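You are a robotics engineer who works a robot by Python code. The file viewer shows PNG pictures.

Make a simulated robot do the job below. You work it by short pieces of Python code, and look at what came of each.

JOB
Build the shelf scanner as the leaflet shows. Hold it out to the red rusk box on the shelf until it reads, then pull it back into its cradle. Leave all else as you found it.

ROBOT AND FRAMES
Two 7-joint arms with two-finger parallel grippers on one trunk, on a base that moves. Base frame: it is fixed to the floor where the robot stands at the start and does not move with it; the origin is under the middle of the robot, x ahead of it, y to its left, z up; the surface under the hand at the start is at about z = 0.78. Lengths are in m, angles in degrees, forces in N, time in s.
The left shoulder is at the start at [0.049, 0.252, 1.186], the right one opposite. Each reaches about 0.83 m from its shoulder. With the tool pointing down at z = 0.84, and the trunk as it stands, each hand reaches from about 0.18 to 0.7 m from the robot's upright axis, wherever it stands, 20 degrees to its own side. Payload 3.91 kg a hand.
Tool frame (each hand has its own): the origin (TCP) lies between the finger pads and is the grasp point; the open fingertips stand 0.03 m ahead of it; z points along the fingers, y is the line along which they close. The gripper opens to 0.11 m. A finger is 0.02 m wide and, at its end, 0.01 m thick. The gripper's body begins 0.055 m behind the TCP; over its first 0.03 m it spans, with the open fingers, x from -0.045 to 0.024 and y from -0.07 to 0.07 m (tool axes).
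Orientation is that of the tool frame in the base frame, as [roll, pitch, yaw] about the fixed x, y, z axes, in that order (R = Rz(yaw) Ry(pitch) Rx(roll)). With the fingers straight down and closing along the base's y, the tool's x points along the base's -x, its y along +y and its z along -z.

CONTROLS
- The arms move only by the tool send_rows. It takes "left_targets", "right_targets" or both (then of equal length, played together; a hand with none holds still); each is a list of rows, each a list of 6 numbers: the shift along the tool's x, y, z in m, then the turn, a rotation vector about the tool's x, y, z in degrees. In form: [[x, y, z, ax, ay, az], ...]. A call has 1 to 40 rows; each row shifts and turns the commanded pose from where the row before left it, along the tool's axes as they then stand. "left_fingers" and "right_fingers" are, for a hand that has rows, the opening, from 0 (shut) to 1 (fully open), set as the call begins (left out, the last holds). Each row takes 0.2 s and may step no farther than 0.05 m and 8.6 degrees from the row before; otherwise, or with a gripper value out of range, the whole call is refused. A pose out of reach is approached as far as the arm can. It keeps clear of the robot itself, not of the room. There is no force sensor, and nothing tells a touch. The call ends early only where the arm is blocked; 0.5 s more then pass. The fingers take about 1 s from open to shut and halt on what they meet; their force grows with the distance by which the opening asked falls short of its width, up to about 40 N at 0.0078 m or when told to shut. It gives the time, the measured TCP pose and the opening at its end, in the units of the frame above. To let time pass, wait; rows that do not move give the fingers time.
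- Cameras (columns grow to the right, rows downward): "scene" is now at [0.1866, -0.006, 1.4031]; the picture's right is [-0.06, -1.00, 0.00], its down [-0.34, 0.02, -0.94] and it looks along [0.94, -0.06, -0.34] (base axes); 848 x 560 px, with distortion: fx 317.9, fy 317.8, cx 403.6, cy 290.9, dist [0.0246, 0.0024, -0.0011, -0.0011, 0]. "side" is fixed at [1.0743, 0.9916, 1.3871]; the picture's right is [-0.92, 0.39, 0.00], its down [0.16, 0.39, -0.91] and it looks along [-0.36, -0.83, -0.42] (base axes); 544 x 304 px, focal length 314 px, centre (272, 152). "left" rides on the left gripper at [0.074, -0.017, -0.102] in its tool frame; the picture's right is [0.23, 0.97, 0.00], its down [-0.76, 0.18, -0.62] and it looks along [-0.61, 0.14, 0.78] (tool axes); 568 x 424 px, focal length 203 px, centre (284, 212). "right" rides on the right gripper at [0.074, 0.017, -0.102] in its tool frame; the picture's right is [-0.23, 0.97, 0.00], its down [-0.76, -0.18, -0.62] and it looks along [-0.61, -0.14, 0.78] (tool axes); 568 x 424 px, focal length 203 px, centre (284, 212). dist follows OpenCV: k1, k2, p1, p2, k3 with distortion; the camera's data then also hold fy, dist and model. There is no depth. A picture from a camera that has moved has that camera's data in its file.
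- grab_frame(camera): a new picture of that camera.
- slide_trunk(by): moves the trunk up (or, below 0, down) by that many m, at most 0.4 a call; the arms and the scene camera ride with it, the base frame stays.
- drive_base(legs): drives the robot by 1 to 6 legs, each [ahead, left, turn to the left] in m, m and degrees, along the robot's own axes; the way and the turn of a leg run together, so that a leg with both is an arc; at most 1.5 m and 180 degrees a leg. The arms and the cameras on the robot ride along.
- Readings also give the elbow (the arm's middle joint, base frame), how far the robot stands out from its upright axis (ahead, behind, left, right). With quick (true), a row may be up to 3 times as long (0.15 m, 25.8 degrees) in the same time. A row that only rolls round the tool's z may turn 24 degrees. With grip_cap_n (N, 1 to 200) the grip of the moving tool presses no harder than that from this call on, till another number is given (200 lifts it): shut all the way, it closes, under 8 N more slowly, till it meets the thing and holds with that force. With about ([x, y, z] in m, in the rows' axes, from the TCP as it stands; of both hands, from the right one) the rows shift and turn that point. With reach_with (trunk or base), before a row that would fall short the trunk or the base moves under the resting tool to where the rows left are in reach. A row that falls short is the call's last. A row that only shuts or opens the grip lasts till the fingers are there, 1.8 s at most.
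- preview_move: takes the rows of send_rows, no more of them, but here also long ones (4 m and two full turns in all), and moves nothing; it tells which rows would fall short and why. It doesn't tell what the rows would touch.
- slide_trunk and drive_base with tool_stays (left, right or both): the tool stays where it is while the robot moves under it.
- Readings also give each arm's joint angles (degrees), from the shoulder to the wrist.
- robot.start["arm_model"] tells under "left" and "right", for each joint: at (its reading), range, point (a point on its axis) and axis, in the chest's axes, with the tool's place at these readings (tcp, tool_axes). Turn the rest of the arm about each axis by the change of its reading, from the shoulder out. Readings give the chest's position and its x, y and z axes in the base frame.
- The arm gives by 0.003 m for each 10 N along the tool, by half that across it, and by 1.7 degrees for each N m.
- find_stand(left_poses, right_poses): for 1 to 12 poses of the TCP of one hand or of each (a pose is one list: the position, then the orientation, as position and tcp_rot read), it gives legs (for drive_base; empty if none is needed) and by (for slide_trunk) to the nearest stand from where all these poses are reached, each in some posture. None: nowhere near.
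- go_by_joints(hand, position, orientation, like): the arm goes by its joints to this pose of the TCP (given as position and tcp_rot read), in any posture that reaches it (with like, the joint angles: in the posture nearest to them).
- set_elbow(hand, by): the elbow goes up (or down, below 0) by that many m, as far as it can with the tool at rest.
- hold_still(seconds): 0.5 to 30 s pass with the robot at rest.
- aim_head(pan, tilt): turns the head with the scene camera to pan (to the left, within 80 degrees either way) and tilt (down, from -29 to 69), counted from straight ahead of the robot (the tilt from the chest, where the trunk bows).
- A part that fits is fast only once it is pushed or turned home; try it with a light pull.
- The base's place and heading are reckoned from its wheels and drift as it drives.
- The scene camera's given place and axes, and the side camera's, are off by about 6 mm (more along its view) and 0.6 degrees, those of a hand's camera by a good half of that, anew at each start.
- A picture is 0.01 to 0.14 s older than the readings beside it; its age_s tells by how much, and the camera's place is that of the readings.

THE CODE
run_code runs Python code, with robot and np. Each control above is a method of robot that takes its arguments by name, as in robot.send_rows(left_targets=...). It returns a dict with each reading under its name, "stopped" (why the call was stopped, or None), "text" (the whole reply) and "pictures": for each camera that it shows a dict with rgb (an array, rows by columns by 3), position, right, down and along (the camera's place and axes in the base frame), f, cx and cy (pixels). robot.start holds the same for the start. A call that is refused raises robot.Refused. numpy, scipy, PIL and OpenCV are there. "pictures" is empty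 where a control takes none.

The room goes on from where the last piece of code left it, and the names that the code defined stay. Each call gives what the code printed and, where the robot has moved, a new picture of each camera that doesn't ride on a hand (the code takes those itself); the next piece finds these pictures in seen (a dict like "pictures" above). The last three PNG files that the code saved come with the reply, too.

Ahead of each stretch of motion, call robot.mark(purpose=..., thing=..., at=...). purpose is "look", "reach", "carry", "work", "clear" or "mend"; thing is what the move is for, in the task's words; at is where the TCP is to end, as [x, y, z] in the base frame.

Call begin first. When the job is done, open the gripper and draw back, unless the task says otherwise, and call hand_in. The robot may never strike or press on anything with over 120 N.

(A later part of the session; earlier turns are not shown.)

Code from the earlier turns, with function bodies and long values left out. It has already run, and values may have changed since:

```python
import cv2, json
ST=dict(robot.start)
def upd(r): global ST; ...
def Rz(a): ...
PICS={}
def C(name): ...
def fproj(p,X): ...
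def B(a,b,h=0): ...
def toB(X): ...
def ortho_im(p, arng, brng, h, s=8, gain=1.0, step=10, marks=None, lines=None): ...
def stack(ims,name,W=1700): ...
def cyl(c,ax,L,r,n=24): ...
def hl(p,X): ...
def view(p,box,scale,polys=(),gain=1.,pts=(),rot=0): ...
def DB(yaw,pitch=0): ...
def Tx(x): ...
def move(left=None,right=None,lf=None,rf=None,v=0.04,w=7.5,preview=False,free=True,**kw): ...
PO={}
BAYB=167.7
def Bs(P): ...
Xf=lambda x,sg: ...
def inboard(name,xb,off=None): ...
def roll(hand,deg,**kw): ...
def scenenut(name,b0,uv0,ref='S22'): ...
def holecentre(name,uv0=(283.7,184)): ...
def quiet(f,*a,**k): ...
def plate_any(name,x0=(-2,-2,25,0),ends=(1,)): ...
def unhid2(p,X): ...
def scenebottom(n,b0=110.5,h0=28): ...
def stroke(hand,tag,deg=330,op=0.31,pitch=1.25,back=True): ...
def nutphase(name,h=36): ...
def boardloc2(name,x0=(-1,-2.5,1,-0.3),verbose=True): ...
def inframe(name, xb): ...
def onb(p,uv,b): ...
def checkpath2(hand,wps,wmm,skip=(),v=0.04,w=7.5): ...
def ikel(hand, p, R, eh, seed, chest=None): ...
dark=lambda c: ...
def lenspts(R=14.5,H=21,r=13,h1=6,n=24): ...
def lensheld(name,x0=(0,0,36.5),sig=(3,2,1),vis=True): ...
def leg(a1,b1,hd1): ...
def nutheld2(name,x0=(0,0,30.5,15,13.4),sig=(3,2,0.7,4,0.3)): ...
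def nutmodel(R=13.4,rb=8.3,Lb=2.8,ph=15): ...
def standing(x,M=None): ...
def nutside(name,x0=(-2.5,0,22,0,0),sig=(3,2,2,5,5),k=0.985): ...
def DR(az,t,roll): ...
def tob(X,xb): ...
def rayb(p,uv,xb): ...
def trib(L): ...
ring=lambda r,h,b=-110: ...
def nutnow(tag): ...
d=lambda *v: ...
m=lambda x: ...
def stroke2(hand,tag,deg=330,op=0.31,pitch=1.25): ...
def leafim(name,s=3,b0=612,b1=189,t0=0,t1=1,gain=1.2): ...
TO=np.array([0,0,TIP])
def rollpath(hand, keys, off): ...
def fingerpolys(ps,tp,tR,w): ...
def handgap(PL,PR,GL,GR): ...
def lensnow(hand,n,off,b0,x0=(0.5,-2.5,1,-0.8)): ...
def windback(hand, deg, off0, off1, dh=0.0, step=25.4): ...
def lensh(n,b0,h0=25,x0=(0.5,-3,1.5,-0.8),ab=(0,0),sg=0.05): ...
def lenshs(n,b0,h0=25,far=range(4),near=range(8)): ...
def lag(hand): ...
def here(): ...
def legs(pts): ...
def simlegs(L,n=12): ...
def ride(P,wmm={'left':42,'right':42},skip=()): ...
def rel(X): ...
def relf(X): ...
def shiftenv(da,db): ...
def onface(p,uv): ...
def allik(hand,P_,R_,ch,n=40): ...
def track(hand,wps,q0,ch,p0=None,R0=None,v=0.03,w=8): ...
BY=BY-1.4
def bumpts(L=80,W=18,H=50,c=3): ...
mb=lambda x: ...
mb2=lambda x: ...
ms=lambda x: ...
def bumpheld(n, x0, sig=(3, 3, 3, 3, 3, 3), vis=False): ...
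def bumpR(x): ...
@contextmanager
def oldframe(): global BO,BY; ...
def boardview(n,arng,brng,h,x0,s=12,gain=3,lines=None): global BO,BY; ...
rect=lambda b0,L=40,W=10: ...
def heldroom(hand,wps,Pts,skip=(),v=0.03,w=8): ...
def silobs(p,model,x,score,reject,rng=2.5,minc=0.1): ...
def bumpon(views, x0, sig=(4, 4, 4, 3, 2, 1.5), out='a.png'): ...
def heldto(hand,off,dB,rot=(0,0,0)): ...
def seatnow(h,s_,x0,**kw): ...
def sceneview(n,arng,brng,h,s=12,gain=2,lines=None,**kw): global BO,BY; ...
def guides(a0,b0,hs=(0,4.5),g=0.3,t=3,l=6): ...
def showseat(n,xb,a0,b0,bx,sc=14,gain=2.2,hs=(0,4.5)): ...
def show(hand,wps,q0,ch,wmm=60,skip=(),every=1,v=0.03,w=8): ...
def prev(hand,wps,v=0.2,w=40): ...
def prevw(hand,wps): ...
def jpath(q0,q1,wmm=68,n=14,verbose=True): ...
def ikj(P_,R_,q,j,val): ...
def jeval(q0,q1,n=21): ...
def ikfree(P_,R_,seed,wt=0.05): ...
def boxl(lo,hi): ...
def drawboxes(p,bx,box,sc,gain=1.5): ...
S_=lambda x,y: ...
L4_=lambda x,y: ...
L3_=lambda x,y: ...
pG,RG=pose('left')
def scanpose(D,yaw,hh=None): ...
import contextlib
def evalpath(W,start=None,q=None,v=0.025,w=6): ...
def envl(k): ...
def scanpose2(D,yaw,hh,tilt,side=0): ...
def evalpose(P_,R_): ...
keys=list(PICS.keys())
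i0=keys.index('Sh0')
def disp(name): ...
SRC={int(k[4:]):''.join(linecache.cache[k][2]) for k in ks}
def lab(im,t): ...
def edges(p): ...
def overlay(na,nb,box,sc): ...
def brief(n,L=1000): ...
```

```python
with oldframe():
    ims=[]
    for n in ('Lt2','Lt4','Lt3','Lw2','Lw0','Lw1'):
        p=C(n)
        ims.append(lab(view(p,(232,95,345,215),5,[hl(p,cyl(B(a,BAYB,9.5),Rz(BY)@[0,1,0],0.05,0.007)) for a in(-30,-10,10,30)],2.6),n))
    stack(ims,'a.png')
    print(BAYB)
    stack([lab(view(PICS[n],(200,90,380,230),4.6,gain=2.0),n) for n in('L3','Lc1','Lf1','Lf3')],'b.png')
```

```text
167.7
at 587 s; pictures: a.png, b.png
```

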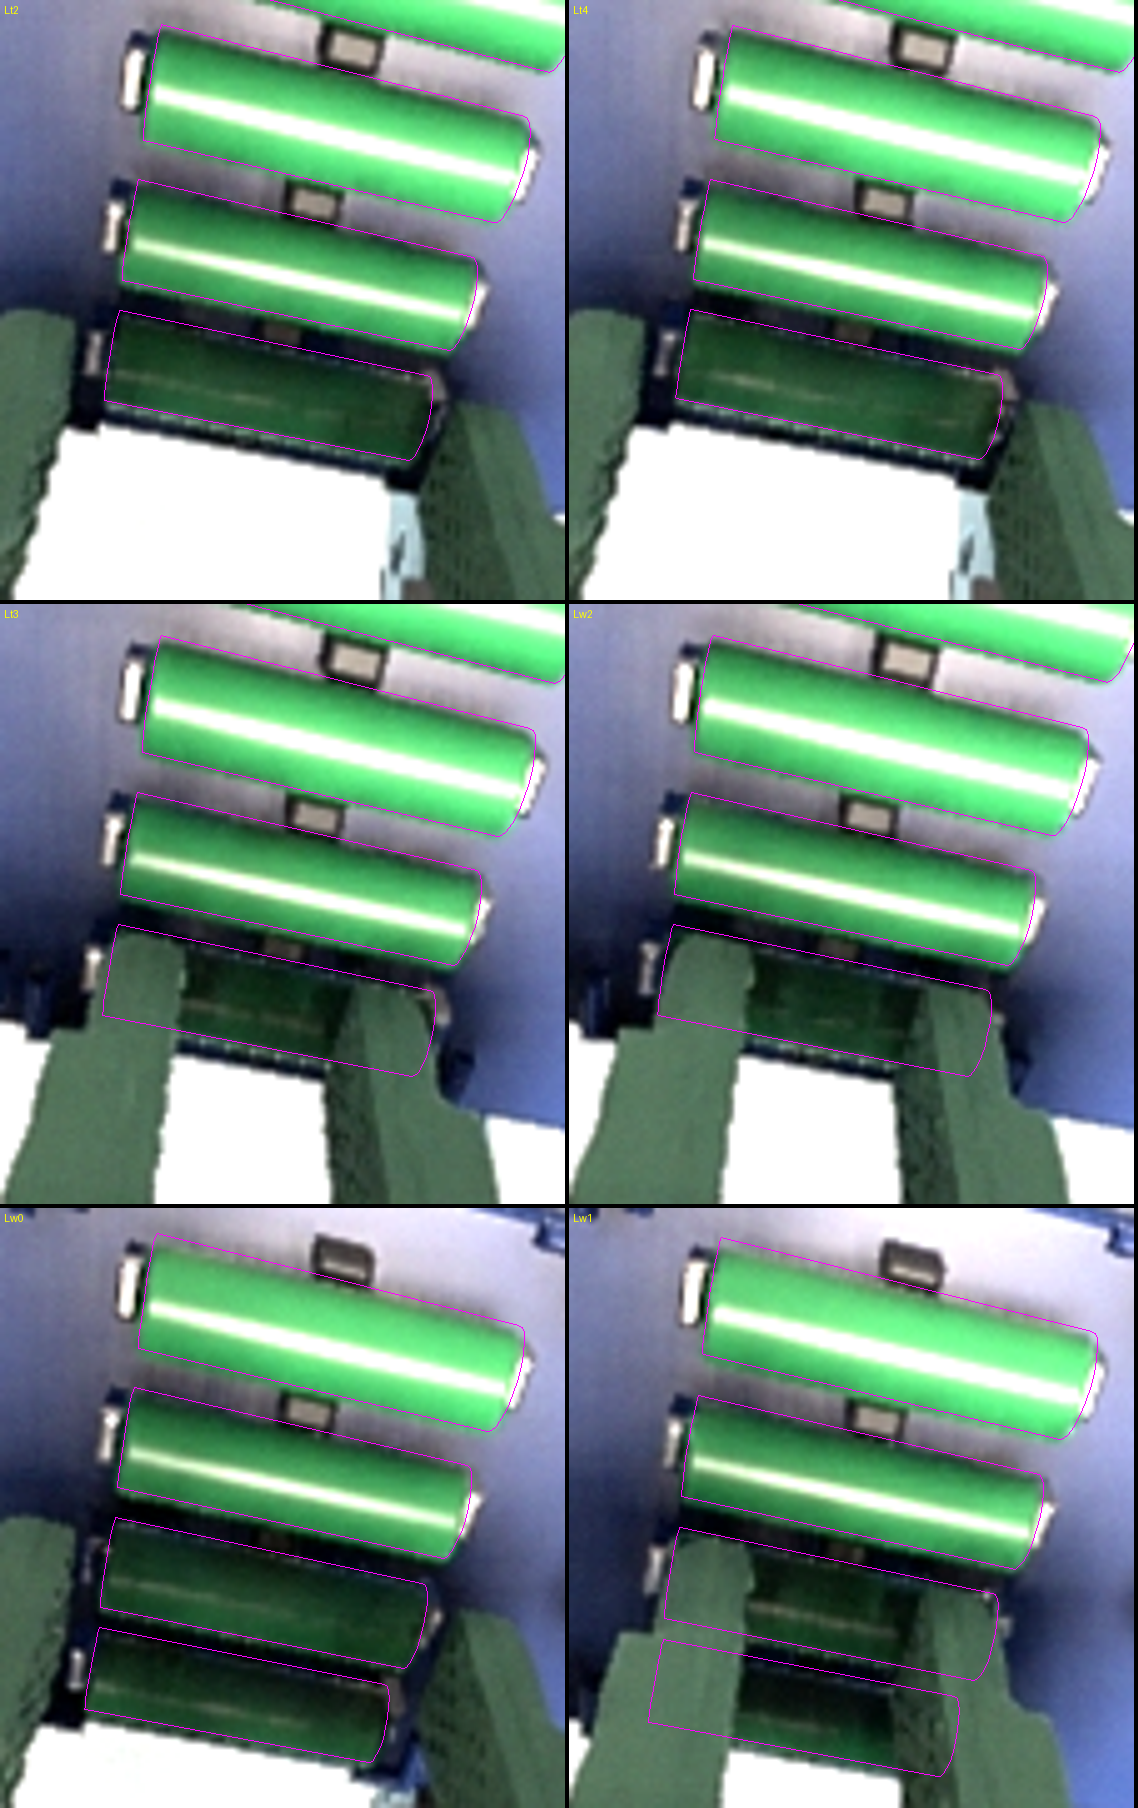

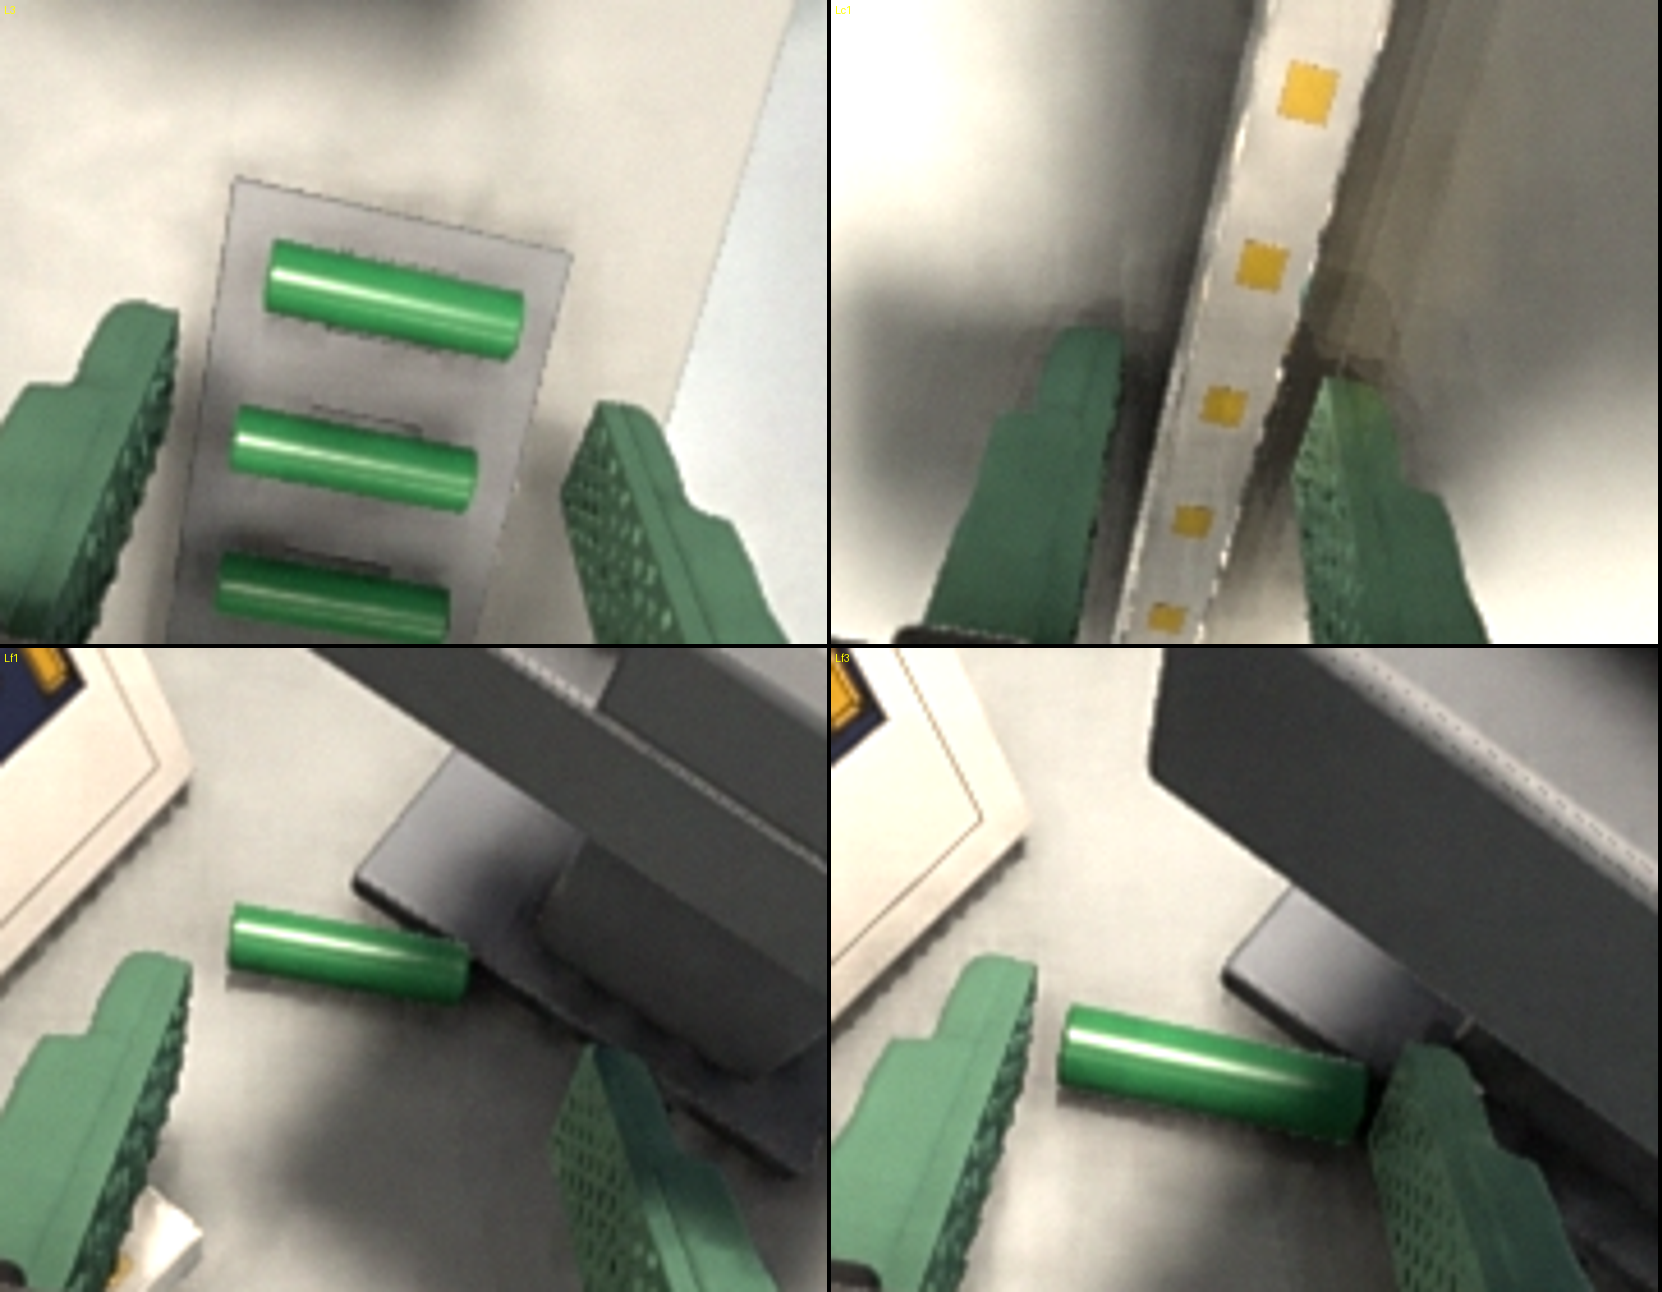

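```python
ims=[]
for i,k in enumerate(keys):
    if PICS[k]['cam']!='scene' or k in('S0',) or k[0]=='F' and k not in('F1','F4'): continue
    with (oldframe() if i<i0 else contextlib.nullcontext()):
        p=C(k);uv=np.array(fproj(p,B(-48,30,-13))).ravel()
    if 30<uv[0]<800 and 20<uv[1]<540: ims.append(lab(view(p,(int(uv[0])-34,int(uv[1])-16,int(uv[0])+34,int(uv[1])+16),3,gain=1.5),k))
stack(ims,'a.png')
def edgepos(n,P0,P1,nrm,N=12,hw=4):
    im=PICS[n]['rgb'].astype(np.float32);g=((im/255)**2.2).sum(2).astype(np.float32);out=[]
    t=np.arange(-hw,hw+.01,0.1);nrm=np.array(nrm,float);nrm/=np.linalg.norm(nrm)
    prof=0
    for s in np.linspace(0,1,N):
        c=np.array(P0)*(1-s)+np.array(P1)*s;uv=(c+t[:,None]*nrm).astype(np.float32)
        prof=prof+cv2.remap(g,uv[None,:,0]-.5,uv[None,:,1]-.5,cv2.INTER_CUBIC)[0]
    a,b=prof[:12].mean(),prof[-12:].mean();u=(prof-a)/(b-a)
    return t[-1]-np.trapezoid(u,t)
E_={'L left':((218.2,5),(218.2,30),(1,0)),'L right':((295,25),(290.5,50),(1,0.18)),'M left':((365.5,50),(358.5,70),(1,.35)),'M right':((436.5,67),(426,88),(1,.5)),'R left':((477,86),(467,101),(1,.65)),'R right':((555,104),(539,121),(1,.9)),'M top':((385,44),(420,53),(-.25,1)),'R top':((495,82),(540,93),(-.25,1)),
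 'label left':((447,234),(432,250),(1,.9)),'label right':((547,252),(526,266),(.7,1)),'bar left':((120.5,75),(129,117),(1,-.2))}
for k,v in E_.items(): print(k,[round(float(edgepos(n,*v)),2) for n in('F6l','F7l','F8l','F9l','F10l','F12l','F15l','F16l')])
```

```text
L left [-0.95, -0.92, -1.06, -0.35, -0.36, -0.12, 0.03, -0.23]
L right [0.51, 0.46, 0.32, 0.56, 0.55, 0.41, 0.52, 0.48]
M left [0.12, 1.58, 0.02, 0.1, 0.13, 0.3, 0.15, -0.12]
M right [0.52, 0.23, -0.15, 0.03, -0.01, -0.27, -0.4, -0.34]
R left [0.92, 1.73, 0.97, 0.54, 0.48, 0.38, 0.14, 0.22]
R right [1.31, 1.35, 1.0, 0.45, 0.44, 0.38, 0.19, 0.11]
M top [0.65, 1.18, 1.47, 0.11, -0.06, 0.0, -0.43, -0.58]
R top [0.01, -0.07, -6.44, -1.34, -1.39, -0.92, 6.77, -1.14]
label left [0.38, 0.13, -0.32, -0.35, -0.38, -0.28, -0.34, -0.53]
label right [-0.12, -0.13, -0.23, -0.21, -0.21, -0.19, -0.15, -0.13]
bar left [-0.76, -0.81, -0.64, 0.19, 0.19, 0.33, 0.33, 0.32]
at 587 s; pictures: a.png
```

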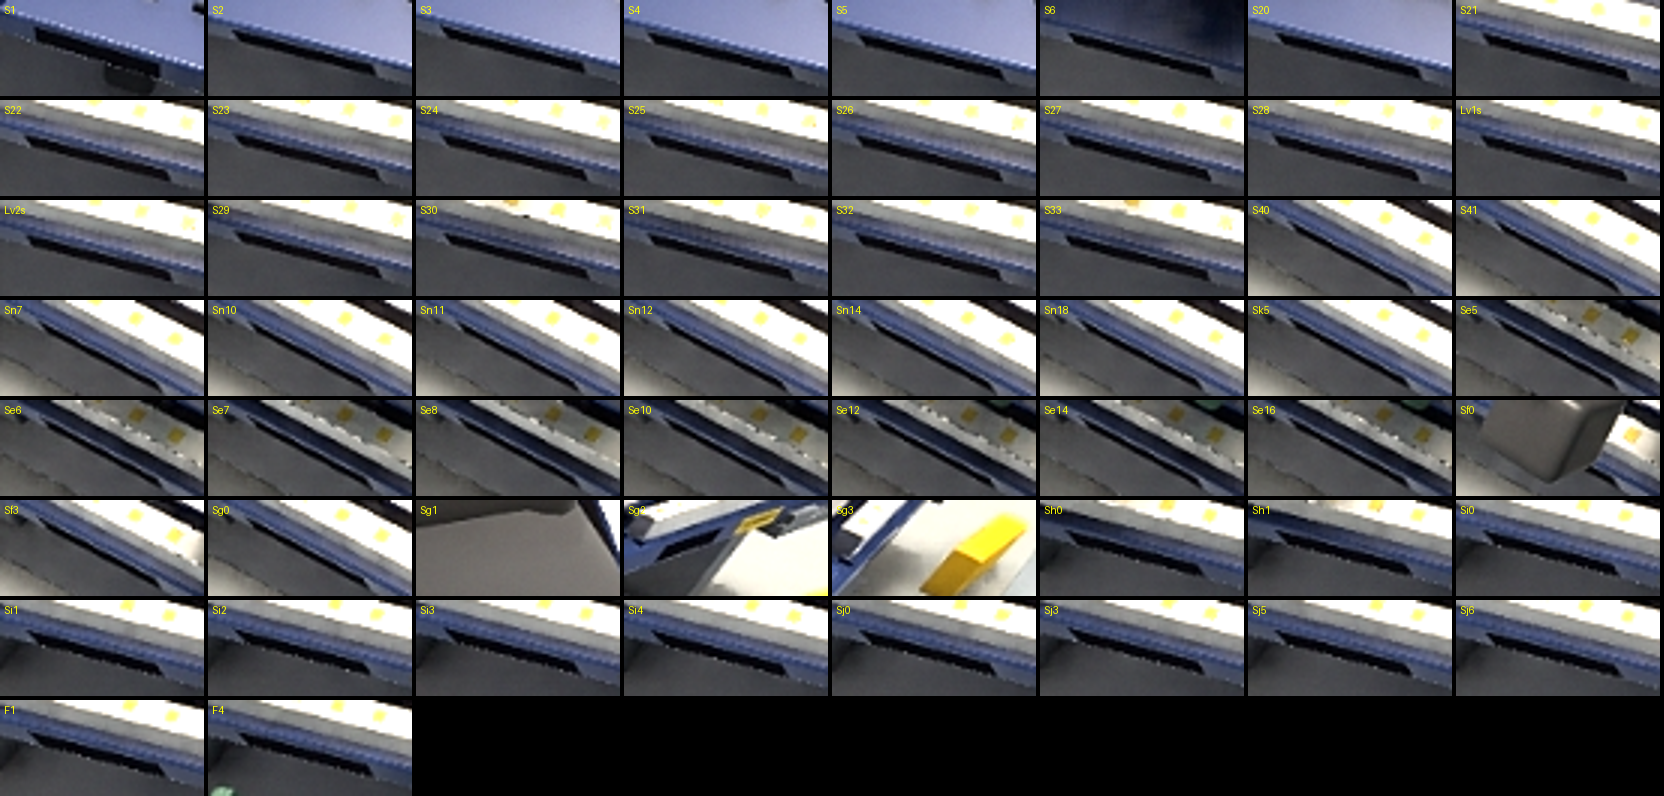

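```python
seqs=[('L8','L9','L10','L11'),('Lp1','Lq1'),('Lp2','Lq2'),('Lp3','Lq3'),('Lr3','Lp3b','Lq3b'),('Ls1',),('Ls3','Ls4','Ls5','Ls6','Ls7','Ls8'),('Lt1','Lt3','Lt5','Lt6','Lt7'),('Lup','Luq'),('Lv0','Lv1'),('Lw1','Lw2'),('Ld3','Ld4','Ld5','Ld6'),('Lm4','Lm5p','Lm5q','Lm6','Lm7'),('Ln3p',),('Rm5p',),('Lb5',),('Lc4',)]
with oldframe():
    for s in seqs:
        for n in s:
            tp,tR=C(n)['tcp'];tip=toB(tp+tR@TO);po=PO.get(n,np.zeros(6))
            print(n,'tip',np.round(tip,1),'corr',np.round(Rz(-BY)@po[:3]*1000,1),end=' | ')
        print()
print(SRC[85]);print(SRC[86]);print(SRC[87][:700])
```

```text
L8 tip [ 30.5 167.7  12.7] corr [0.6 0.5 0.2] | L9 tip [ 30.3 167.7  12.1] corr [ 0.1  0.5 -0.6] | L10 tip [ 30.  168.   12.2] corr [-0.3  0.5 -0.2] | L11 tip [ 29.9 167.9  12.3] corr [-0.3  1.2 -3.5] | 
Lp1 tip [ 10.7 167.5  12.5] corr [-0.2  0.1 -1. ] | Lq1 tip [ 11.2 167.9  13.3] corr [ 0.5 -0.3 -2.9] | 
Lp2 tip [ -8.5 168.6  12.1] corr [ 0.2  0.6 -0.4] | Lq2 tip [ -8.7 168.2  12.5] corr [ 0.6  0.  -2.5] | 
Lp3 tip [-32.3 168.3  10.3] corr [ 3.  -0.4 -0.3] | Lq3 tip [-33.4 167.9  13.4] corr [3.1 0.7 0.2] | 
Lr3 tip [-33.7 167.1  12.5] corr [ 2.7 -1.3 -0.8] | Lp3b tip [-33.6 167.2  10.4] corr [ 2.2 -0.5 -1.2] | Lq3b tip [-33.  167.6  14.6] corr [ 2.3 -0.2 -0.9] | 
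Ls1 tip [-30.5 167.3  16.9] corr [ 2.2 -0.1 -0.5] | 
Ls3 tip [-30.5 168.5  11.2] corr [ 2.  -0.7 -0.7] | Ls4 tip [-30.7 168.2  13.5] corr [ 2.4 -0.7 -0.4] | Ls5 tip [-30.5 167.2  16.6] corr [ 2.9  0.  -0.8] | Ls6 tip [-29.9 168.2  13.9] corr [ 2.5 -0.4 -0.5] | Ls7 tip [-30.2 167.9  10.7] corr [ 2.7 -0.6 -0. ] | Ls8 tip [-28.8 168.4  14.7] corr [ 3.3 -0.7 -1.2] | 
Lt1 tip [-29.  167.4  11.5] corr [-0.5 -1.4  0.3] | Lt3 tip [-29.9 169.7  18.2] corr [-0.4  0.5  0.3] | Lt5 tip [-29.7 167.8  12.7] corr [0.4 0.9 0.8] | Lt6 tip [-29.5 167.6  12.1] corr [0.6 1.5 0.4] | Lt7 tip [-29.4 167.6  15.8] corr [0.6 0.4 0.4] | 
Lup tip [-28.4 167.6  11.5] corr [0.5 0.3 0.1] | Luq tip [-29.8 167.2  15.5] corr [ 0.   0.5 -0.4] | 
Lv0 tip [-10.  168.1  12.2] corr [-0.1  1.5 -0.2] | Lv1 tip [ -9.9 168.1  16.3] corr [ 0.4  0.3 -0.7] | 
Lw1 tip [ -9.9 168.5  18. ] corr [ 0.7  0.5 -0.2] | Lw2 tip [-29.4 167.6  18.2] corr [1.1 0.3 0.1] | 
Ld3 tip [ -0.4 167.   32.8] corr [-0.   0.9 -0.5] | Ld4 tip [ -0.9 167.8  29.3] corr [-0.3  1.2 -0.2] | Ld5 tip [ -0.9 167.7  29.2] corr [ 0.   1.5 -0.4] | Ld6 tip [ -0.7 167.8  29.4] corr [-0.1  1.6 -1.9] | 
Lm4 tip [-0.3  0.3 15.4] corr [-0.1  2.5  2.2] | Lm5p tip [-0.2 -0.5 11.5] corr [-0.2  1.5  1.9] | Lm5q tip [ 0.1 -0.6 12.9] corr [-0.2  1.2  1.5] | Lm6 tip [-0.6 -0.6 16.1] corr [-0.5  2.1  1.5] | Lm7 tip [ 0.3 -0.6 11.4] corr [-1.4  2.6  1.8] | 
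Ln3p tip [-0.1 59.7 10.8] corr [-0.6  1.5  0.4] | 
Rm5p tip [  0.1 -59.6  12.7] corr [0.2 2.4 2.2] | 
Lb5 tip [-36.6  -1.6  12. ] corr [-0.2  1.2  3.4] | 
Lc4 tip [35.8 -4.2  9.3] corr [0. 0. 0.] | 

checkpath('left',wl,44)
at 587 s; pictures: none, as the robot has not moved
```

```python
def bprof(n,a,h,Bv,da=2.5):
    p=C(n);A=np.arange(a-da,a+da+.01,0.5);aa,bb=np.meshgrid(A,Bv,indexing='ij')
    uv=(fproj(p,Bs(np.c_[aa.ravel(),bb.ravel(),np.full(aa.size,h)]))-.5).reshape(aa.shape+(2,)).astype(np.float32)
    return cv2.remap(p['rgb'].astype(np.float32),uv[...,0],uv[...,1],cv2.INTER_CUBIC).mean(0)
with oldframe():
    for n in('Lt0','Lt2','Lt3','Lt4','Lt5','Lup','Luq','Lv0','Lw0','Lw1','Lw2'):
        s=n+': '
        for a in(30,10,-10,-30):
            Bv=np.arange(187,200,0.05);pr=bprof(n,a,9.5,Bv);g=pr[:,1]-0.5*(pr[:,0]+pr[:,2]);g0=g[:30].mean();g1=g[170:200].mean()
            u=(g-g1)/(g0-g1);e=Bv[0]+np.trapezoid(np.clip(u[:170],-.2,1.2),Bv[:170])
            w=pr[:,0]-pr[:,0][100:].min();w[Bv<193.2]=0;w=np.clip(w-0.5*w[Bv<197].max(),0,None)*(Bv<197);c=(w*Bv).sum()/max(w.sum(),1e-6)
            s+=' a=%d end %.2f contact %.2f gap %.2f |'%(a,e,c,c-e)
        print(s)
    stack([lab(ortho_im(C(n),(-42,42),(183,201),9.5,16,2.6,5),n) for n in('Lt2','Lt3','Lt4','Lw0','Lw2')],'a.png')
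```

```text
Lt0:  a=30 end 193.66 contact 195.40 gap 1.74 | a=10 end 193.66 contact 195.33 gap 1.68 | a=-10 end 193.33 contact 195.30 gap 1.96 | a=-30 end 194.11 contact 195.23 gap 1.11 |
Lt2:  a=30 end 193.35 contact 195.38 gap 2.03 | a=10 end 193.59 contact 195.35 gap 1.77 | a=-10 end 193.20 contact 195.29 gap 2.09 | a=-30 end 192.35 contact 195.47 gap 3.13 |
Lt3:  a=30 end 193.31 contact 195.39 gap 2.08 | a=10 end 193.56 contact 195.34 gap 1.78 | a=-10 end 193.48 contact 195.29 gap 1.81 | a=-30 end 193.59 contact 195.40 gap 1.81 |
Lt4:  a=30 end 193.19 contact 195.45 gap 2.26 | a=10 end 193.59 contact 195.35 gap 1.76 | a=-10 end 193.35 contact 195.33 gap 1.98 | a=-30 end 193.31 contact 195.58 gap 2.27 |
Lt5:  a=30 end 193.49 contact 195.42 gap 1.93 | a=10 end 193.95 contact 195.38 gap 1.43 | a=-10 end 193.94 contact 195.42 gap 1.49 | a=-30 end 191.59 contact 196.48 gap 4.89 |
Lup:  a=30 end 193.50 contact 195.41 gap 1.91 | a=10 end 193.91 contact 195.36 gap 1.46 | a=-10 end 193.60 contact 195.54 gap 1.93 | a=-30 end 195.02 contact 195.42 gap 0.40 |
Luq:  a=30 end 193.45 contact 195.39 gap 1.93 | a=10 end 193.84 contact 195.36 gap 1.52 | a=-10 end 193.69 contact 195.37 gap 1.68 | a=-30 end 195.04 contact 195.56 gap 0.52 |
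Lv0:  a=30 end 193.47 contact 195.36 gap 1.90 | a=10 end 193.73 contact 195.37 gap 1.64 | a=-10 end 196.79 contact 195.95 gap -0.84 | a=-30 end 196.37 contact 195.71 gap -0.65 |
Lw0:  a=30 end 193.44 contact 195.31 gap 1.87 | a=10 end 193.42 contact 195.22 gap 1.80 | a=-10 end 192.85 contact 195.75 gap 2.90 | a=-30 end 192.62 contact 195.27 gap 2.65 |
Lw1:  a=30 end 193.40 contact 195.31 gap 1.91 | a=10 end 193.58 contact 195.25 gap 1.68 | a=-10 end 192.86 contact 195.35 gap 2.48 | a=-30 end 191.46 contact 195.89 gap 4.43 |
Lw2:  a=30 end 193.55 contact 195.43 gap 1.88 | a=10 end 193.75 contact 195.42 gap 1.66 | a=-10 end 193.94 contact 195.38 gap 1.44 | a=-30 end 192.15 contact 195.39 gap 3.24 |
at 587 s; pictures: a.png
```

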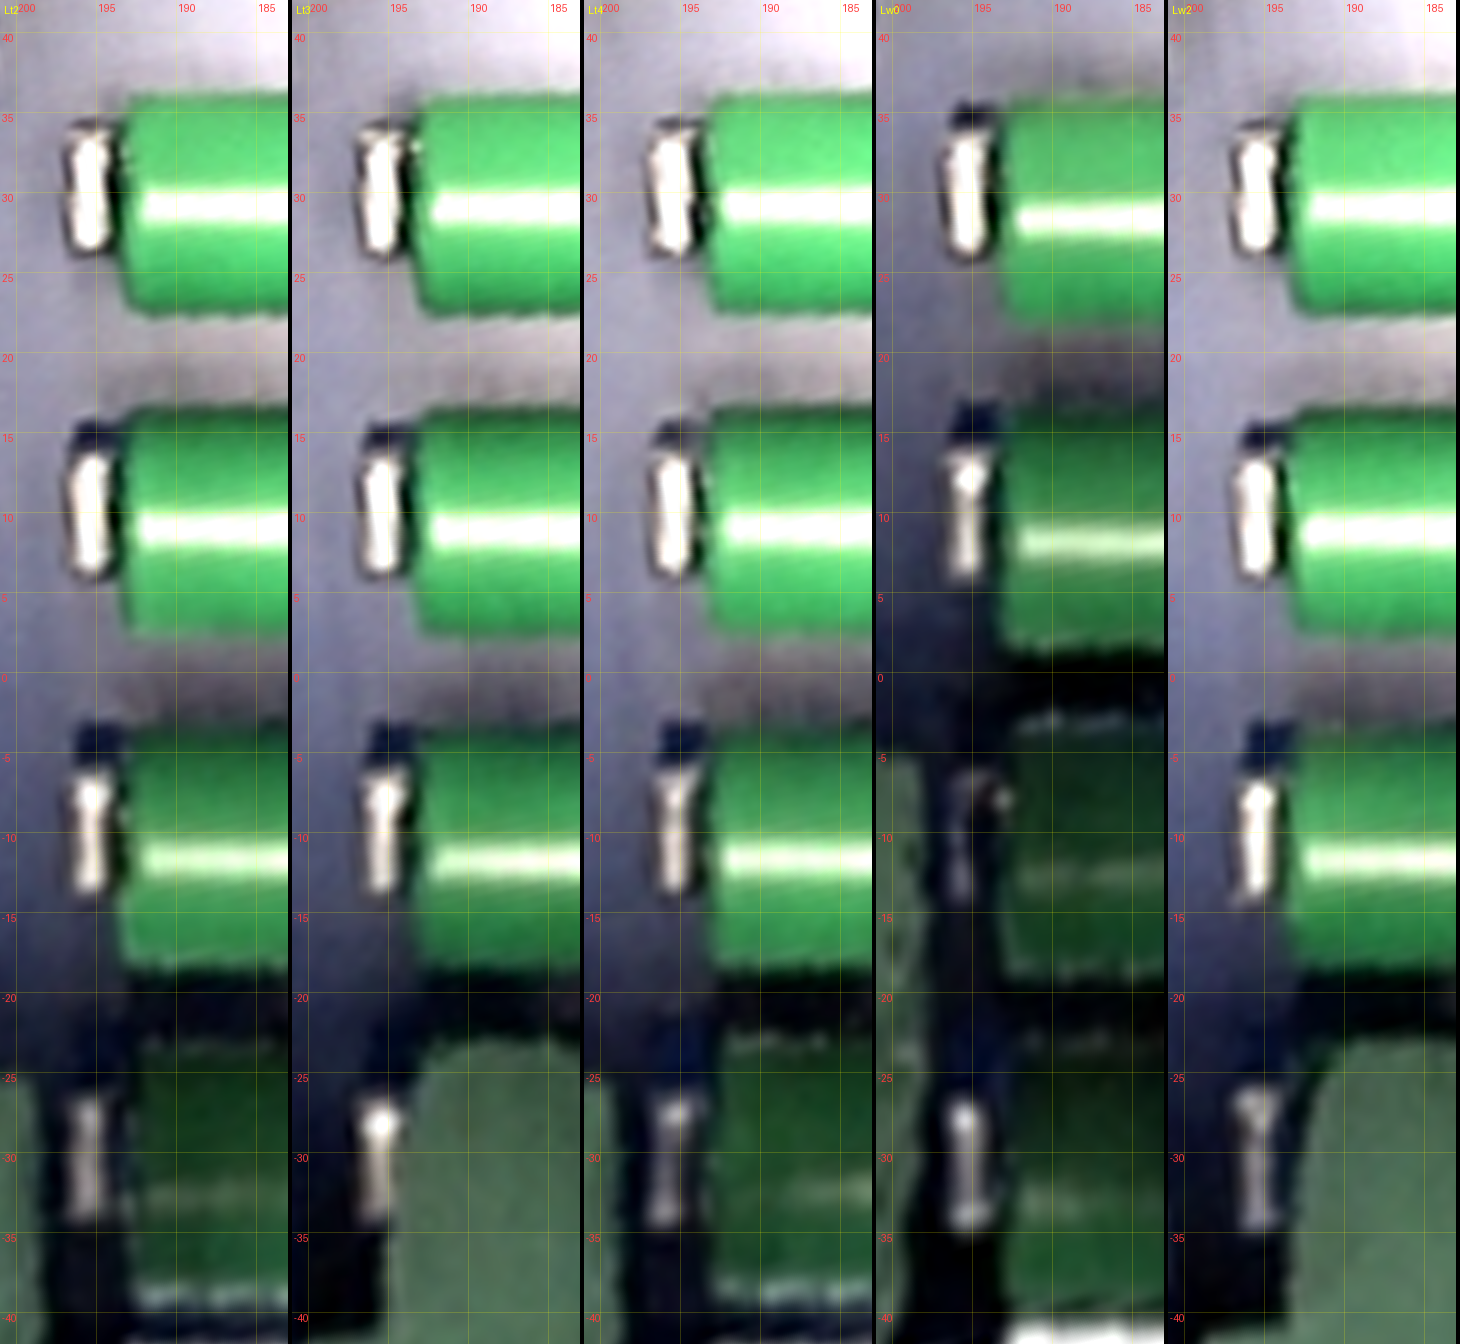

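```python
r=upd(robot.hold_still(seconds=3.5));v=disp('F17l')
if v<80:
    w=[scanpose2(135,11,94,0,0)];q0=np.array(ST['left_joint angles']);evalpose(*w[0])
    robot.mark(purpose='work',thing='shelf scanner, held out to the red rusk box',at=w[0][0].tolist())
    r=move(left=w,v=0.008,w=2,free=False)
    for k in range(3):
        r=upd(robot.hold_still(seconds=2.0));v=disp('F18l')
        if v>80: break
    view(C('F18l'),(0,0,568,280),3,gain=1.2).save('a.png')
else: view(C('F17l'),(0,0,568,280),3,gain=1.2).save('a.png')
```

```text
F17l display mean [3. 3. 5.] max [6. 6. 7.]
[ 247. -107.   97.] [('shelf', 19), ('blue', 76)] [111, 20, -84, 63, 87, -95, -123] e0.0 99 table tip
t=592.9 left tip [ 247.  -106.9   68.2] [   0.    0. -169.] meas-cmd [-0.3 -0.5 -0.3 -0.1 -0.2 -0.1] w=33.8 q [106, 19, -74, 64, 79, -100, -124]
F18l display mean [4. 3. 6.] max [6. 6. 8.]
F18l display mean [4. 3. 6.] max [6. 6. 8.]
F18l display mean [4. 4. 6.] max [7. 6. 8.]
at 599 s; pictures: scene, side, a.png
```

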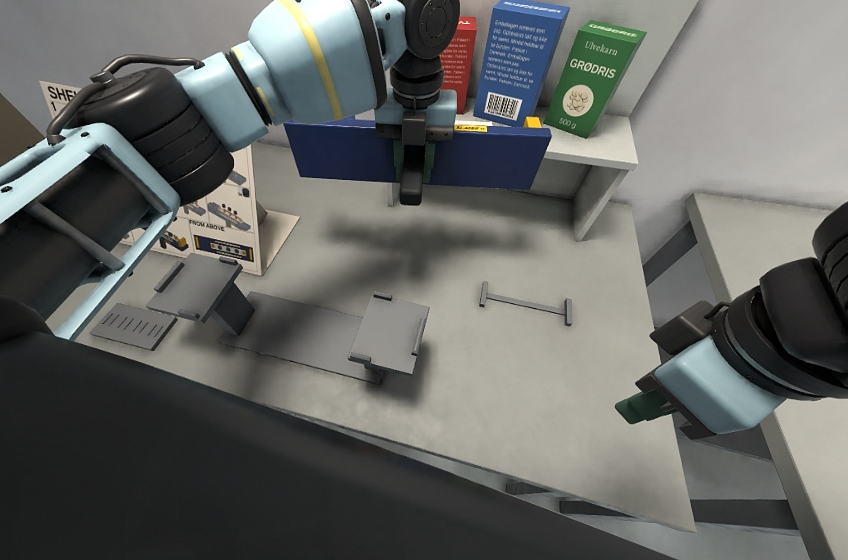

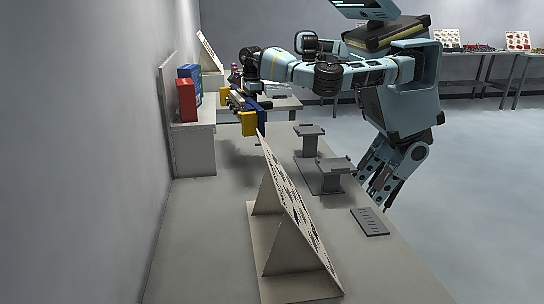

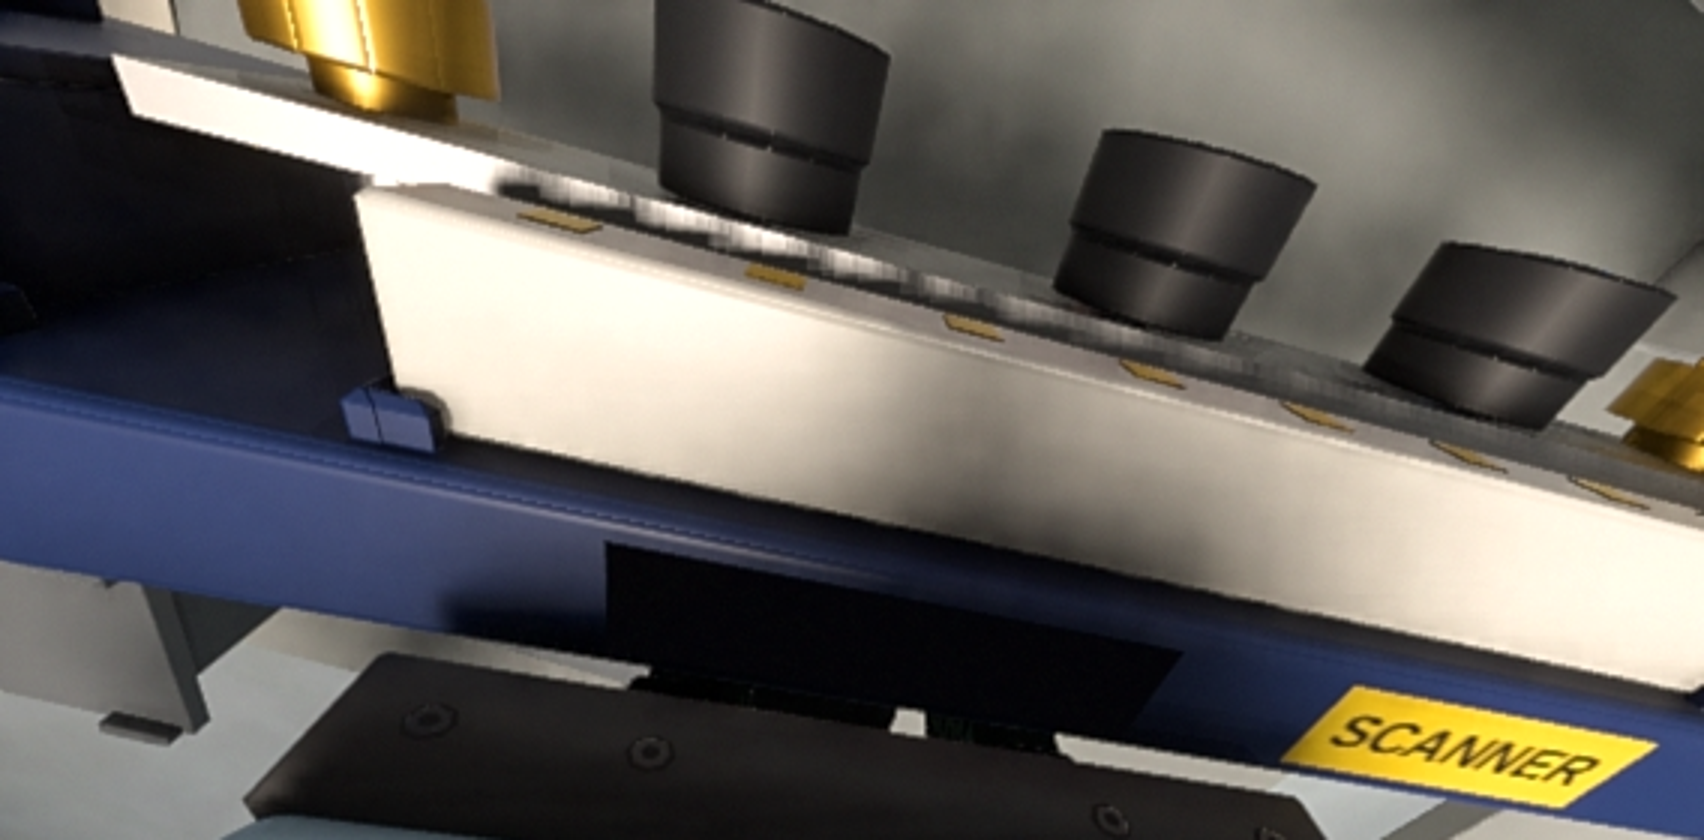

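```python
def yawof(n):
    M=PICS[n]['M'];x=M[:3,1];return np.degrees(np.arctan2(x[1],x[0]))
def seq(names,cmds,X0=(0.5,-2.5,1,-0.8),old=True):
    y0=yawof(names[0]);tot=0
    for n,c in zip(names,[0]+cmds):
        tot+=c;dy=(yawof(n)-y0-tot+180)%360-180
        with (oldframe() if old else contextlib.nullcontext()):
            try:
                import io
                with contextlib.redirect_stdout(io.StringIO()): bl=boardloc2(n,X0,verbose=False)
            except Exception as e: bl=str(e)[:30]
        print('  ',n,'cmd',tot,'lag %.2f'%dy,'board',np.round(bl,2) if not isinstance(bl,str) else bl)
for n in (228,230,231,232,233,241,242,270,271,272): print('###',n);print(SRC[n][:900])
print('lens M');seq(['Le17_1','Le18','Le19','Le20'],[-40,-30,-25])
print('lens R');seq(['Rf7b','Rf8','Rf9'],[-205,-75],(1.5,-3.5,1,-1))
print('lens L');seq(['Lh8b','Lh9','Lh10','Lh11'],[-215,-78,-20],(0,0,1,0),old=False)
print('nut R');seq(['Rk4b','Rk5a','Rk5b','Rk5c','Rk5d','Rk5e','Rk5f'],[-90,-40,-30,-20,-40,-20])
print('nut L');seq(['Lv4c','Lv4d','Lv4e'],[-12,-18]);seq(['Lv5a','Lv5b'],[-42])
```

```text
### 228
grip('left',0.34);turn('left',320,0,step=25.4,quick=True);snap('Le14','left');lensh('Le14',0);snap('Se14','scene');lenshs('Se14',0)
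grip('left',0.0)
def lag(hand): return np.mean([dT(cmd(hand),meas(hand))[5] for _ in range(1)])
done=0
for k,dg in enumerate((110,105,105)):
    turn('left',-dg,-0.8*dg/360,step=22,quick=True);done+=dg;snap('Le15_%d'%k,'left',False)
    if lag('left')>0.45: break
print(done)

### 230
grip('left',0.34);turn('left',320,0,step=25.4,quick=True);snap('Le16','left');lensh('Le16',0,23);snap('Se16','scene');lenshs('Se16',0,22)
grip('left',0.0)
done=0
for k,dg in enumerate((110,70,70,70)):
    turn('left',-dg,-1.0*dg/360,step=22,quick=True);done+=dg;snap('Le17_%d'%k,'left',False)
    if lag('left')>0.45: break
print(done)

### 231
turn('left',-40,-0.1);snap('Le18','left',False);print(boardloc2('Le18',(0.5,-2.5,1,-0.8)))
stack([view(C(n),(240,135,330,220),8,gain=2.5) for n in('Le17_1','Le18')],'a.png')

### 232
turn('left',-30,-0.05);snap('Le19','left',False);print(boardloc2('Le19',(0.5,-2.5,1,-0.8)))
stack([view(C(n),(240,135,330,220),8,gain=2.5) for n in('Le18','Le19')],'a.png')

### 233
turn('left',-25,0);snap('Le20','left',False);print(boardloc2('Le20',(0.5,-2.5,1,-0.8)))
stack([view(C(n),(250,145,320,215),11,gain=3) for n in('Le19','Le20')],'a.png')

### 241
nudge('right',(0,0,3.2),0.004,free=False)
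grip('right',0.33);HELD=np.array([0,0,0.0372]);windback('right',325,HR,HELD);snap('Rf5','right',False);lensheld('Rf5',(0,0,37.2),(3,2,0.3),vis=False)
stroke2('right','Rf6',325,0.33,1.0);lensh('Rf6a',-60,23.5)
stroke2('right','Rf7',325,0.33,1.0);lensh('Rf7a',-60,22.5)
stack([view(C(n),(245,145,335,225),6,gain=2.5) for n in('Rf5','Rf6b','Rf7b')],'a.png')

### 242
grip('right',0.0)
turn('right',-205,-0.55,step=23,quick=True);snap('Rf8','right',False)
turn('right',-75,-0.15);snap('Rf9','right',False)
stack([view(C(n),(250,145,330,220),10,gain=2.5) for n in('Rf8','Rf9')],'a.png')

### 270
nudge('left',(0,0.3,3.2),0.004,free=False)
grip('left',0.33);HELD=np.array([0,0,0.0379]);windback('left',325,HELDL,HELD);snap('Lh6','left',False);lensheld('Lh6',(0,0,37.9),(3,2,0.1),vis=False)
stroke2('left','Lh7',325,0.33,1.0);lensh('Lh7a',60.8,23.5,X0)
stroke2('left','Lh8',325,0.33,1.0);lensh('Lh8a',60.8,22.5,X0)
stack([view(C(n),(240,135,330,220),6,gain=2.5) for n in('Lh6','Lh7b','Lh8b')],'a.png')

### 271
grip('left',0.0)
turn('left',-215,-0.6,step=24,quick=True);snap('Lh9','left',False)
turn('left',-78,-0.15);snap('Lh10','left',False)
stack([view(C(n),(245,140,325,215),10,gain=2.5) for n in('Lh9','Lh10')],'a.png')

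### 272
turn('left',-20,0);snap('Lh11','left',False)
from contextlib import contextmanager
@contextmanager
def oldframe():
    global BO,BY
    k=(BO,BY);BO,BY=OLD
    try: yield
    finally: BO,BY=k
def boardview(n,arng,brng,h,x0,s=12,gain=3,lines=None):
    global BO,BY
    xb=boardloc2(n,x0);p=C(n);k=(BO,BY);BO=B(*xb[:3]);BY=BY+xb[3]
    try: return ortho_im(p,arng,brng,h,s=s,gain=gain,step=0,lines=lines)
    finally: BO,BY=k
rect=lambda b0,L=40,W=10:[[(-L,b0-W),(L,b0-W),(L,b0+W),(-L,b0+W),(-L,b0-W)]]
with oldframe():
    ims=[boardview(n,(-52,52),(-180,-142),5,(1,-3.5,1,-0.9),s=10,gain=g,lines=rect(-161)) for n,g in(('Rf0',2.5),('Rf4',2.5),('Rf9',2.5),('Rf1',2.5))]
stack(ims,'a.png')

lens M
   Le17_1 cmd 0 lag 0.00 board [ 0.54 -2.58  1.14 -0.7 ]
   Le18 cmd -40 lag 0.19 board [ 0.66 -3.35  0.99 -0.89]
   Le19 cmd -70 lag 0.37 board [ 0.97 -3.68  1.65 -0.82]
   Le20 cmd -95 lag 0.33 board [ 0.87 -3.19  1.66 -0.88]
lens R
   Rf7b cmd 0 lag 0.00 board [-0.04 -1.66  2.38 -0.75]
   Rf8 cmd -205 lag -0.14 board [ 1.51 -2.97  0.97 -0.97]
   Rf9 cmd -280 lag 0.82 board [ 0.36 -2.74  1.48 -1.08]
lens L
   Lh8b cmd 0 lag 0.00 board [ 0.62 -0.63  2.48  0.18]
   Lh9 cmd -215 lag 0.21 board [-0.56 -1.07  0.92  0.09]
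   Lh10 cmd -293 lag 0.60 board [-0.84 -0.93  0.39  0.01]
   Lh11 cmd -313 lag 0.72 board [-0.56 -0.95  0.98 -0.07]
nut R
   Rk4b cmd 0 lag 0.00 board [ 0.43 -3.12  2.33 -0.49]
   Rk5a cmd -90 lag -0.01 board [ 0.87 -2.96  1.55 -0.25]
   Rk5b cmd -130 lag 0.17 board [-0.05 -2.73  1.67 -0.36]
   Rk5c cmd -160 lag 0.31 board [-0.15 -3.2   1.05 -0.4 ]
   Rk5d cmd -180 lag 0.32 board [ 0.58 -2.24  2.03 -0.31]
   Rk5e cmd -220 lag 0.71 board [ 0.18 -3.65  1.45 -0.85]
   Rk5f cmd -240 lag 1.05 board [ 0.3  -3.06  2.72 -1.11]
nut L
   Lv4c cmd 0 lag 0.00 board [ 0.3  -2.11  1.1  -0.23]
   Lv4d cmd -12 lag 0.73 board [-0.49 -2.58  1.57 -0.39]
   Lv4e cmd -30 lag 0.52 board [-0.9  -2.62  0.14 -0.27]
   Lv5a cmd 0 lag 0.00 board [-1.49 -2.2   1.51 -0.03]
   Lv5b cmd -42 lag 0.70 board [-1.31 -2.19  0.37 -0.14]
at 599 s; pictures: none, as the robot has not moved
```

```python
q0=np.array(ST['left_joint angles']);ch=(np.array(ST['chest position']),np.array(ST['chest axes']).T)
w=[scanpose2(285,7,94,0,0)];evalpose(*w[0])
WB=[(B(96,-62,70),DB(185,-28)),(B(84,-4,32),DB(182,-64)),(B(42,24,4),DB(180.5,-84)),(pG+d(0,0,30),RG)]
evalpath(w+WB,v=0.03,w=7)
```

```text
[  98. -110.   97.] [('cradleR', 76), ('cradleL2', 85)] [112, 35, -86, 106, 92, -94, -100] e0.0 83 cradleR tip
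[ 247. -107.   97.] [107, 19, -76, 63, 81, -99, -124] e0.0 held 19 shelf | grip 99 table tip | arm (187, 'red', 11)
[ 217. -107.   97.] [108, 24, -78, 74, 84, -99, -118] e0.0 held 51 shelf | grip 99 table tip | arm (195, 'cradleL2', 21)
[ 187. -108.   97.] [108, 28, -81, 83, 86, -98, -113] e0.0 held 84 shelf | grip 99 table tip | arm (197, 'cradleL2', 21)
[ 157. -109.   97.] [110, 31, -83, 92, 89, -97, -108] e0.0 held 88 leaflet | grip 99 table tip | arm (201, 'cradleL2', 21)
[ 128. -109.   97.] [111, 33, -84, 99, 90, -95, -104] e0.0 held 90 cradleR | grip 96 cradleR tip | arm (207, 'cradleL2', 20)
[ 104. -108.   96.] [112, 35, -86, 106, 91, -94, -100] e0.0 held 80 cradleR | grip 84 cradleR tip | arm (212, 'cradleL2', 20)
[  97. -100.   92.] [113, 38, -88, 111, 87, -91, -98] e0.0 held 77 cradleR | grip 78 cradleR tip | arm (215, 'cradleL2', 20)
[ 97. -91.  86.] [114, 40, -90, 116, 81, -89, -96] e0.0 held 64 cradleR | grip 75 cradleR tip | arm (217, 'cradleL2', 20)
[ 97. -81.  81.] [114, 43, -92, 120, 75, -87, -94] e0.0 held 51 cradleR | grip 71 cradleR tip | arm (217, 'cradleL2', 20)
[ 96. -72.  75.] [114, 45, -94, 124, 68, -86, -91] e0.0 held 39 cradleR | grip 68 cradleR tip | arm (215, 'lipL', 21)
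[ 96. -62.  70.] [113, 47, -96, 128, 60, -85, -89] e0.0 held 28 cradleR | grip 66 cradleR tip | arm (205, 'cradleR', 11)
[ 94. -52.  64.] [112, 49, -98, 132, 51, -85, -86] e0.0 held 24 cradleR | grip 64 cradleR tip | arm (190, 'cradleR', 11)
[ 92. -43.  57.] [110, 52, -101, 136, 41, -85, -84] e0.0 held 27 pillarR | grip 64 cradleR tip | arm (174, 'cradleR', 11)
[ 90. -33.  51.] [108, 54, -103, 138, 30, -85, -82] e0.0 held 32 pillarR | grip 65 cradleR tip | arm (157, 'cradleR', 11)
[ 88. -23.  45.] [105, 56, -105, 140, 19, -85, -80] e0.0 held 40 pillarR | grip 64 cradleR finger | arm (140, 'cradleR', 11)
[ 86. -14.  38.] [101, 58, -108, 141, 7, -85, -79] e0.0 held 50 pillarR | grip 60 pillarR motor | arm (124, 'cradleR', 11)
[82. -4. 31.] [97, 60, -110, 142, -5, -85, -77] e0.0 held 61 pillarR | grip 54 cradleR body | arm (110, 'cradleR', 11)
[70.  5. 23.] [91, 62, -112, 142, -19, -86, -75] e0.0 held 51 cradleR | grip 48 pillarR body | arm (95, 'cradleL2', 7)
[56. 15. 13.] [85, 63, -114, 140, -33, -87, -72] e0.0 held 38 cradleR | grip 44 pillarR body | arm (80, 'cradleL2', 8)
[40. 23.  4.] [79, 64, -115, 138, -46, -89, -69] e0.0 held 28 cradleR | grip 48 pillarR body | arm (72, 'cradleL2', 8)
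[19. 27. -3.] [74, 64, -115, 137, -55, -91, -68] e0.0 held 20 cradleR | grip 53 pillarR body | arm (76, 'cradleL2', 7)
[ -3.  31. -10.] [68, 65, -115, 136, -63, -93, -67] e0.0 held 15 cradleR | grip 62 cradleL2 body | arm (85, 'cradleL2', 7)
at 599 s; pictures: none, as the robot has not moved
```

```python
robot.mark(purpose='work',thing='shelf scanner, held out to the red rusk box',at=w[0][0].tolist())
r=move(left=w,v=0.02,w=3,free=False)
r=upd(robot.hold_still(seconds=2.5));v=disp('F19l')
q0=np.array(ST['left_joint angles'])
WB=[(B(122,-62,66),DB(185,-32)),(B(98,-8,30),DB(183,-64)),(B(45,22,4),DB(181,-84)),(pG+d(0,0,30),RG)]
evalpath(WB,v=0.03,w=7)
view(C('F19l'),(0,0,568,280),2,gain=1.2).save('a.png')
```

```text
t=601.0 left tip [  97.8 -109.8   68.2] [   0.    0. -173.] meas-cmd [-1.  -0.2  0.5  0.  -0.  -0.2] w=33.8 q [105, 34, -76, 106, 87, -101, -100]
F19l display mean [4. 4. 6.] max [7. 7. 9.]
[  98. -110.   97.] [107, 35, -79, 106, 89, -99, -100] e0.0 held 76 cradleR | grip 83 cradleR tip | arm (189, 'cradleL2', 21)
[ 103. -100.   91.] [108, 37, -82, 110, 83, -95, -99] e0.0 held 75 cradleR | grip 80 cradleR tip | arm (195, 'cradleL2', 21)
[107. -91.  85.] [109, 40, -85, 115, 77, -92, -97] e0.0 held 60 cradleR | grip 79 cradleR tip | arm (198, 'cradleL2', 21)
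[112. -81.  78.] [109, 42, -88, 118, 70, -90, -96] e0.0 held 46 cradleR | grip 80 cradleR tip | arm (198, 'lipL', 21)
[117. -72.  72.] [109, 44, -90, 122, 62, -88, -94] e0.0 held 32 cradleR | grip 82 cradleR tip | arm (195, 'lipL', 21)
[120. -62.  66.] [108, 46, -92, 125, 54, -86, -91] e0.0 held 21 cradleR | grip 84 cradleR tip | arm (191, 'lipL', 21)
[117. -51.  59.] [107, 49, -95, 130, 44, -85, -89] e0.0 held 22 cradleR | grip 81 cradleR tip | arm (177, 'cradleR', 11)
[112. -40.  52.] [104, 51, -97, 133, 33, -85, -86] e0.0 held 31 cradleR | grip 72 cradleR motor | arm (158, 'cradleR', 11)
[108. -30.  44.] [102, 54, -100, 136, 21, -85, -83] e0.0 held 39 pillarR | grip 62 cradleR motor | arm (139, 'cradleR', 11)
[103. -19.  37.] [98, 56, -103, 138, 9, -85, -81] e0.0 held 49 pillarR | grip 56 cradleR motor | arm (120, 'cradleR', 11)
[95. -8. 30.] [94, 58, -105, 139, -4, -85, -79] e0.0 held 55 leaflet | grip 50 cradleR body | arm (102, 'cradleR', 11)
[80.  2. 21.] [89, 60, -108, 140, -18, -86, -76] e0.0 held 53 cradleL2 | grip 44 pillarR body | arm (91, 'cradleL2', 7)
[63. 12. 13.] [83, 62, -110, 139, -32, -87, -73] e0.0 held 39 cradleR | grip 41 pillarR body | arm (76, 'cradleL2', 7)
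[44. 21.  4.] [77, 64, -112, 138, -45, -88, -71] e0.0 held 28 cradleR | grip 46 pillarR body | arm (70, 'cradleL2', 7)
[21. 26. -3.] [72, 64, -113, 137, -55, -90, -69] e0.0 held 21 cradleR | grip 52 pillarR body | arm (75, 'cradleL2', 7)
[ -3.  31. -10.] [66, 65, -113, 136, -64, -92, -68] e0.0 held 15 cradleR | grip 62 cradleL2 body | arm (86, 'cradleL2', 7)
at 604 s; pictures: scene, side, a.png
```

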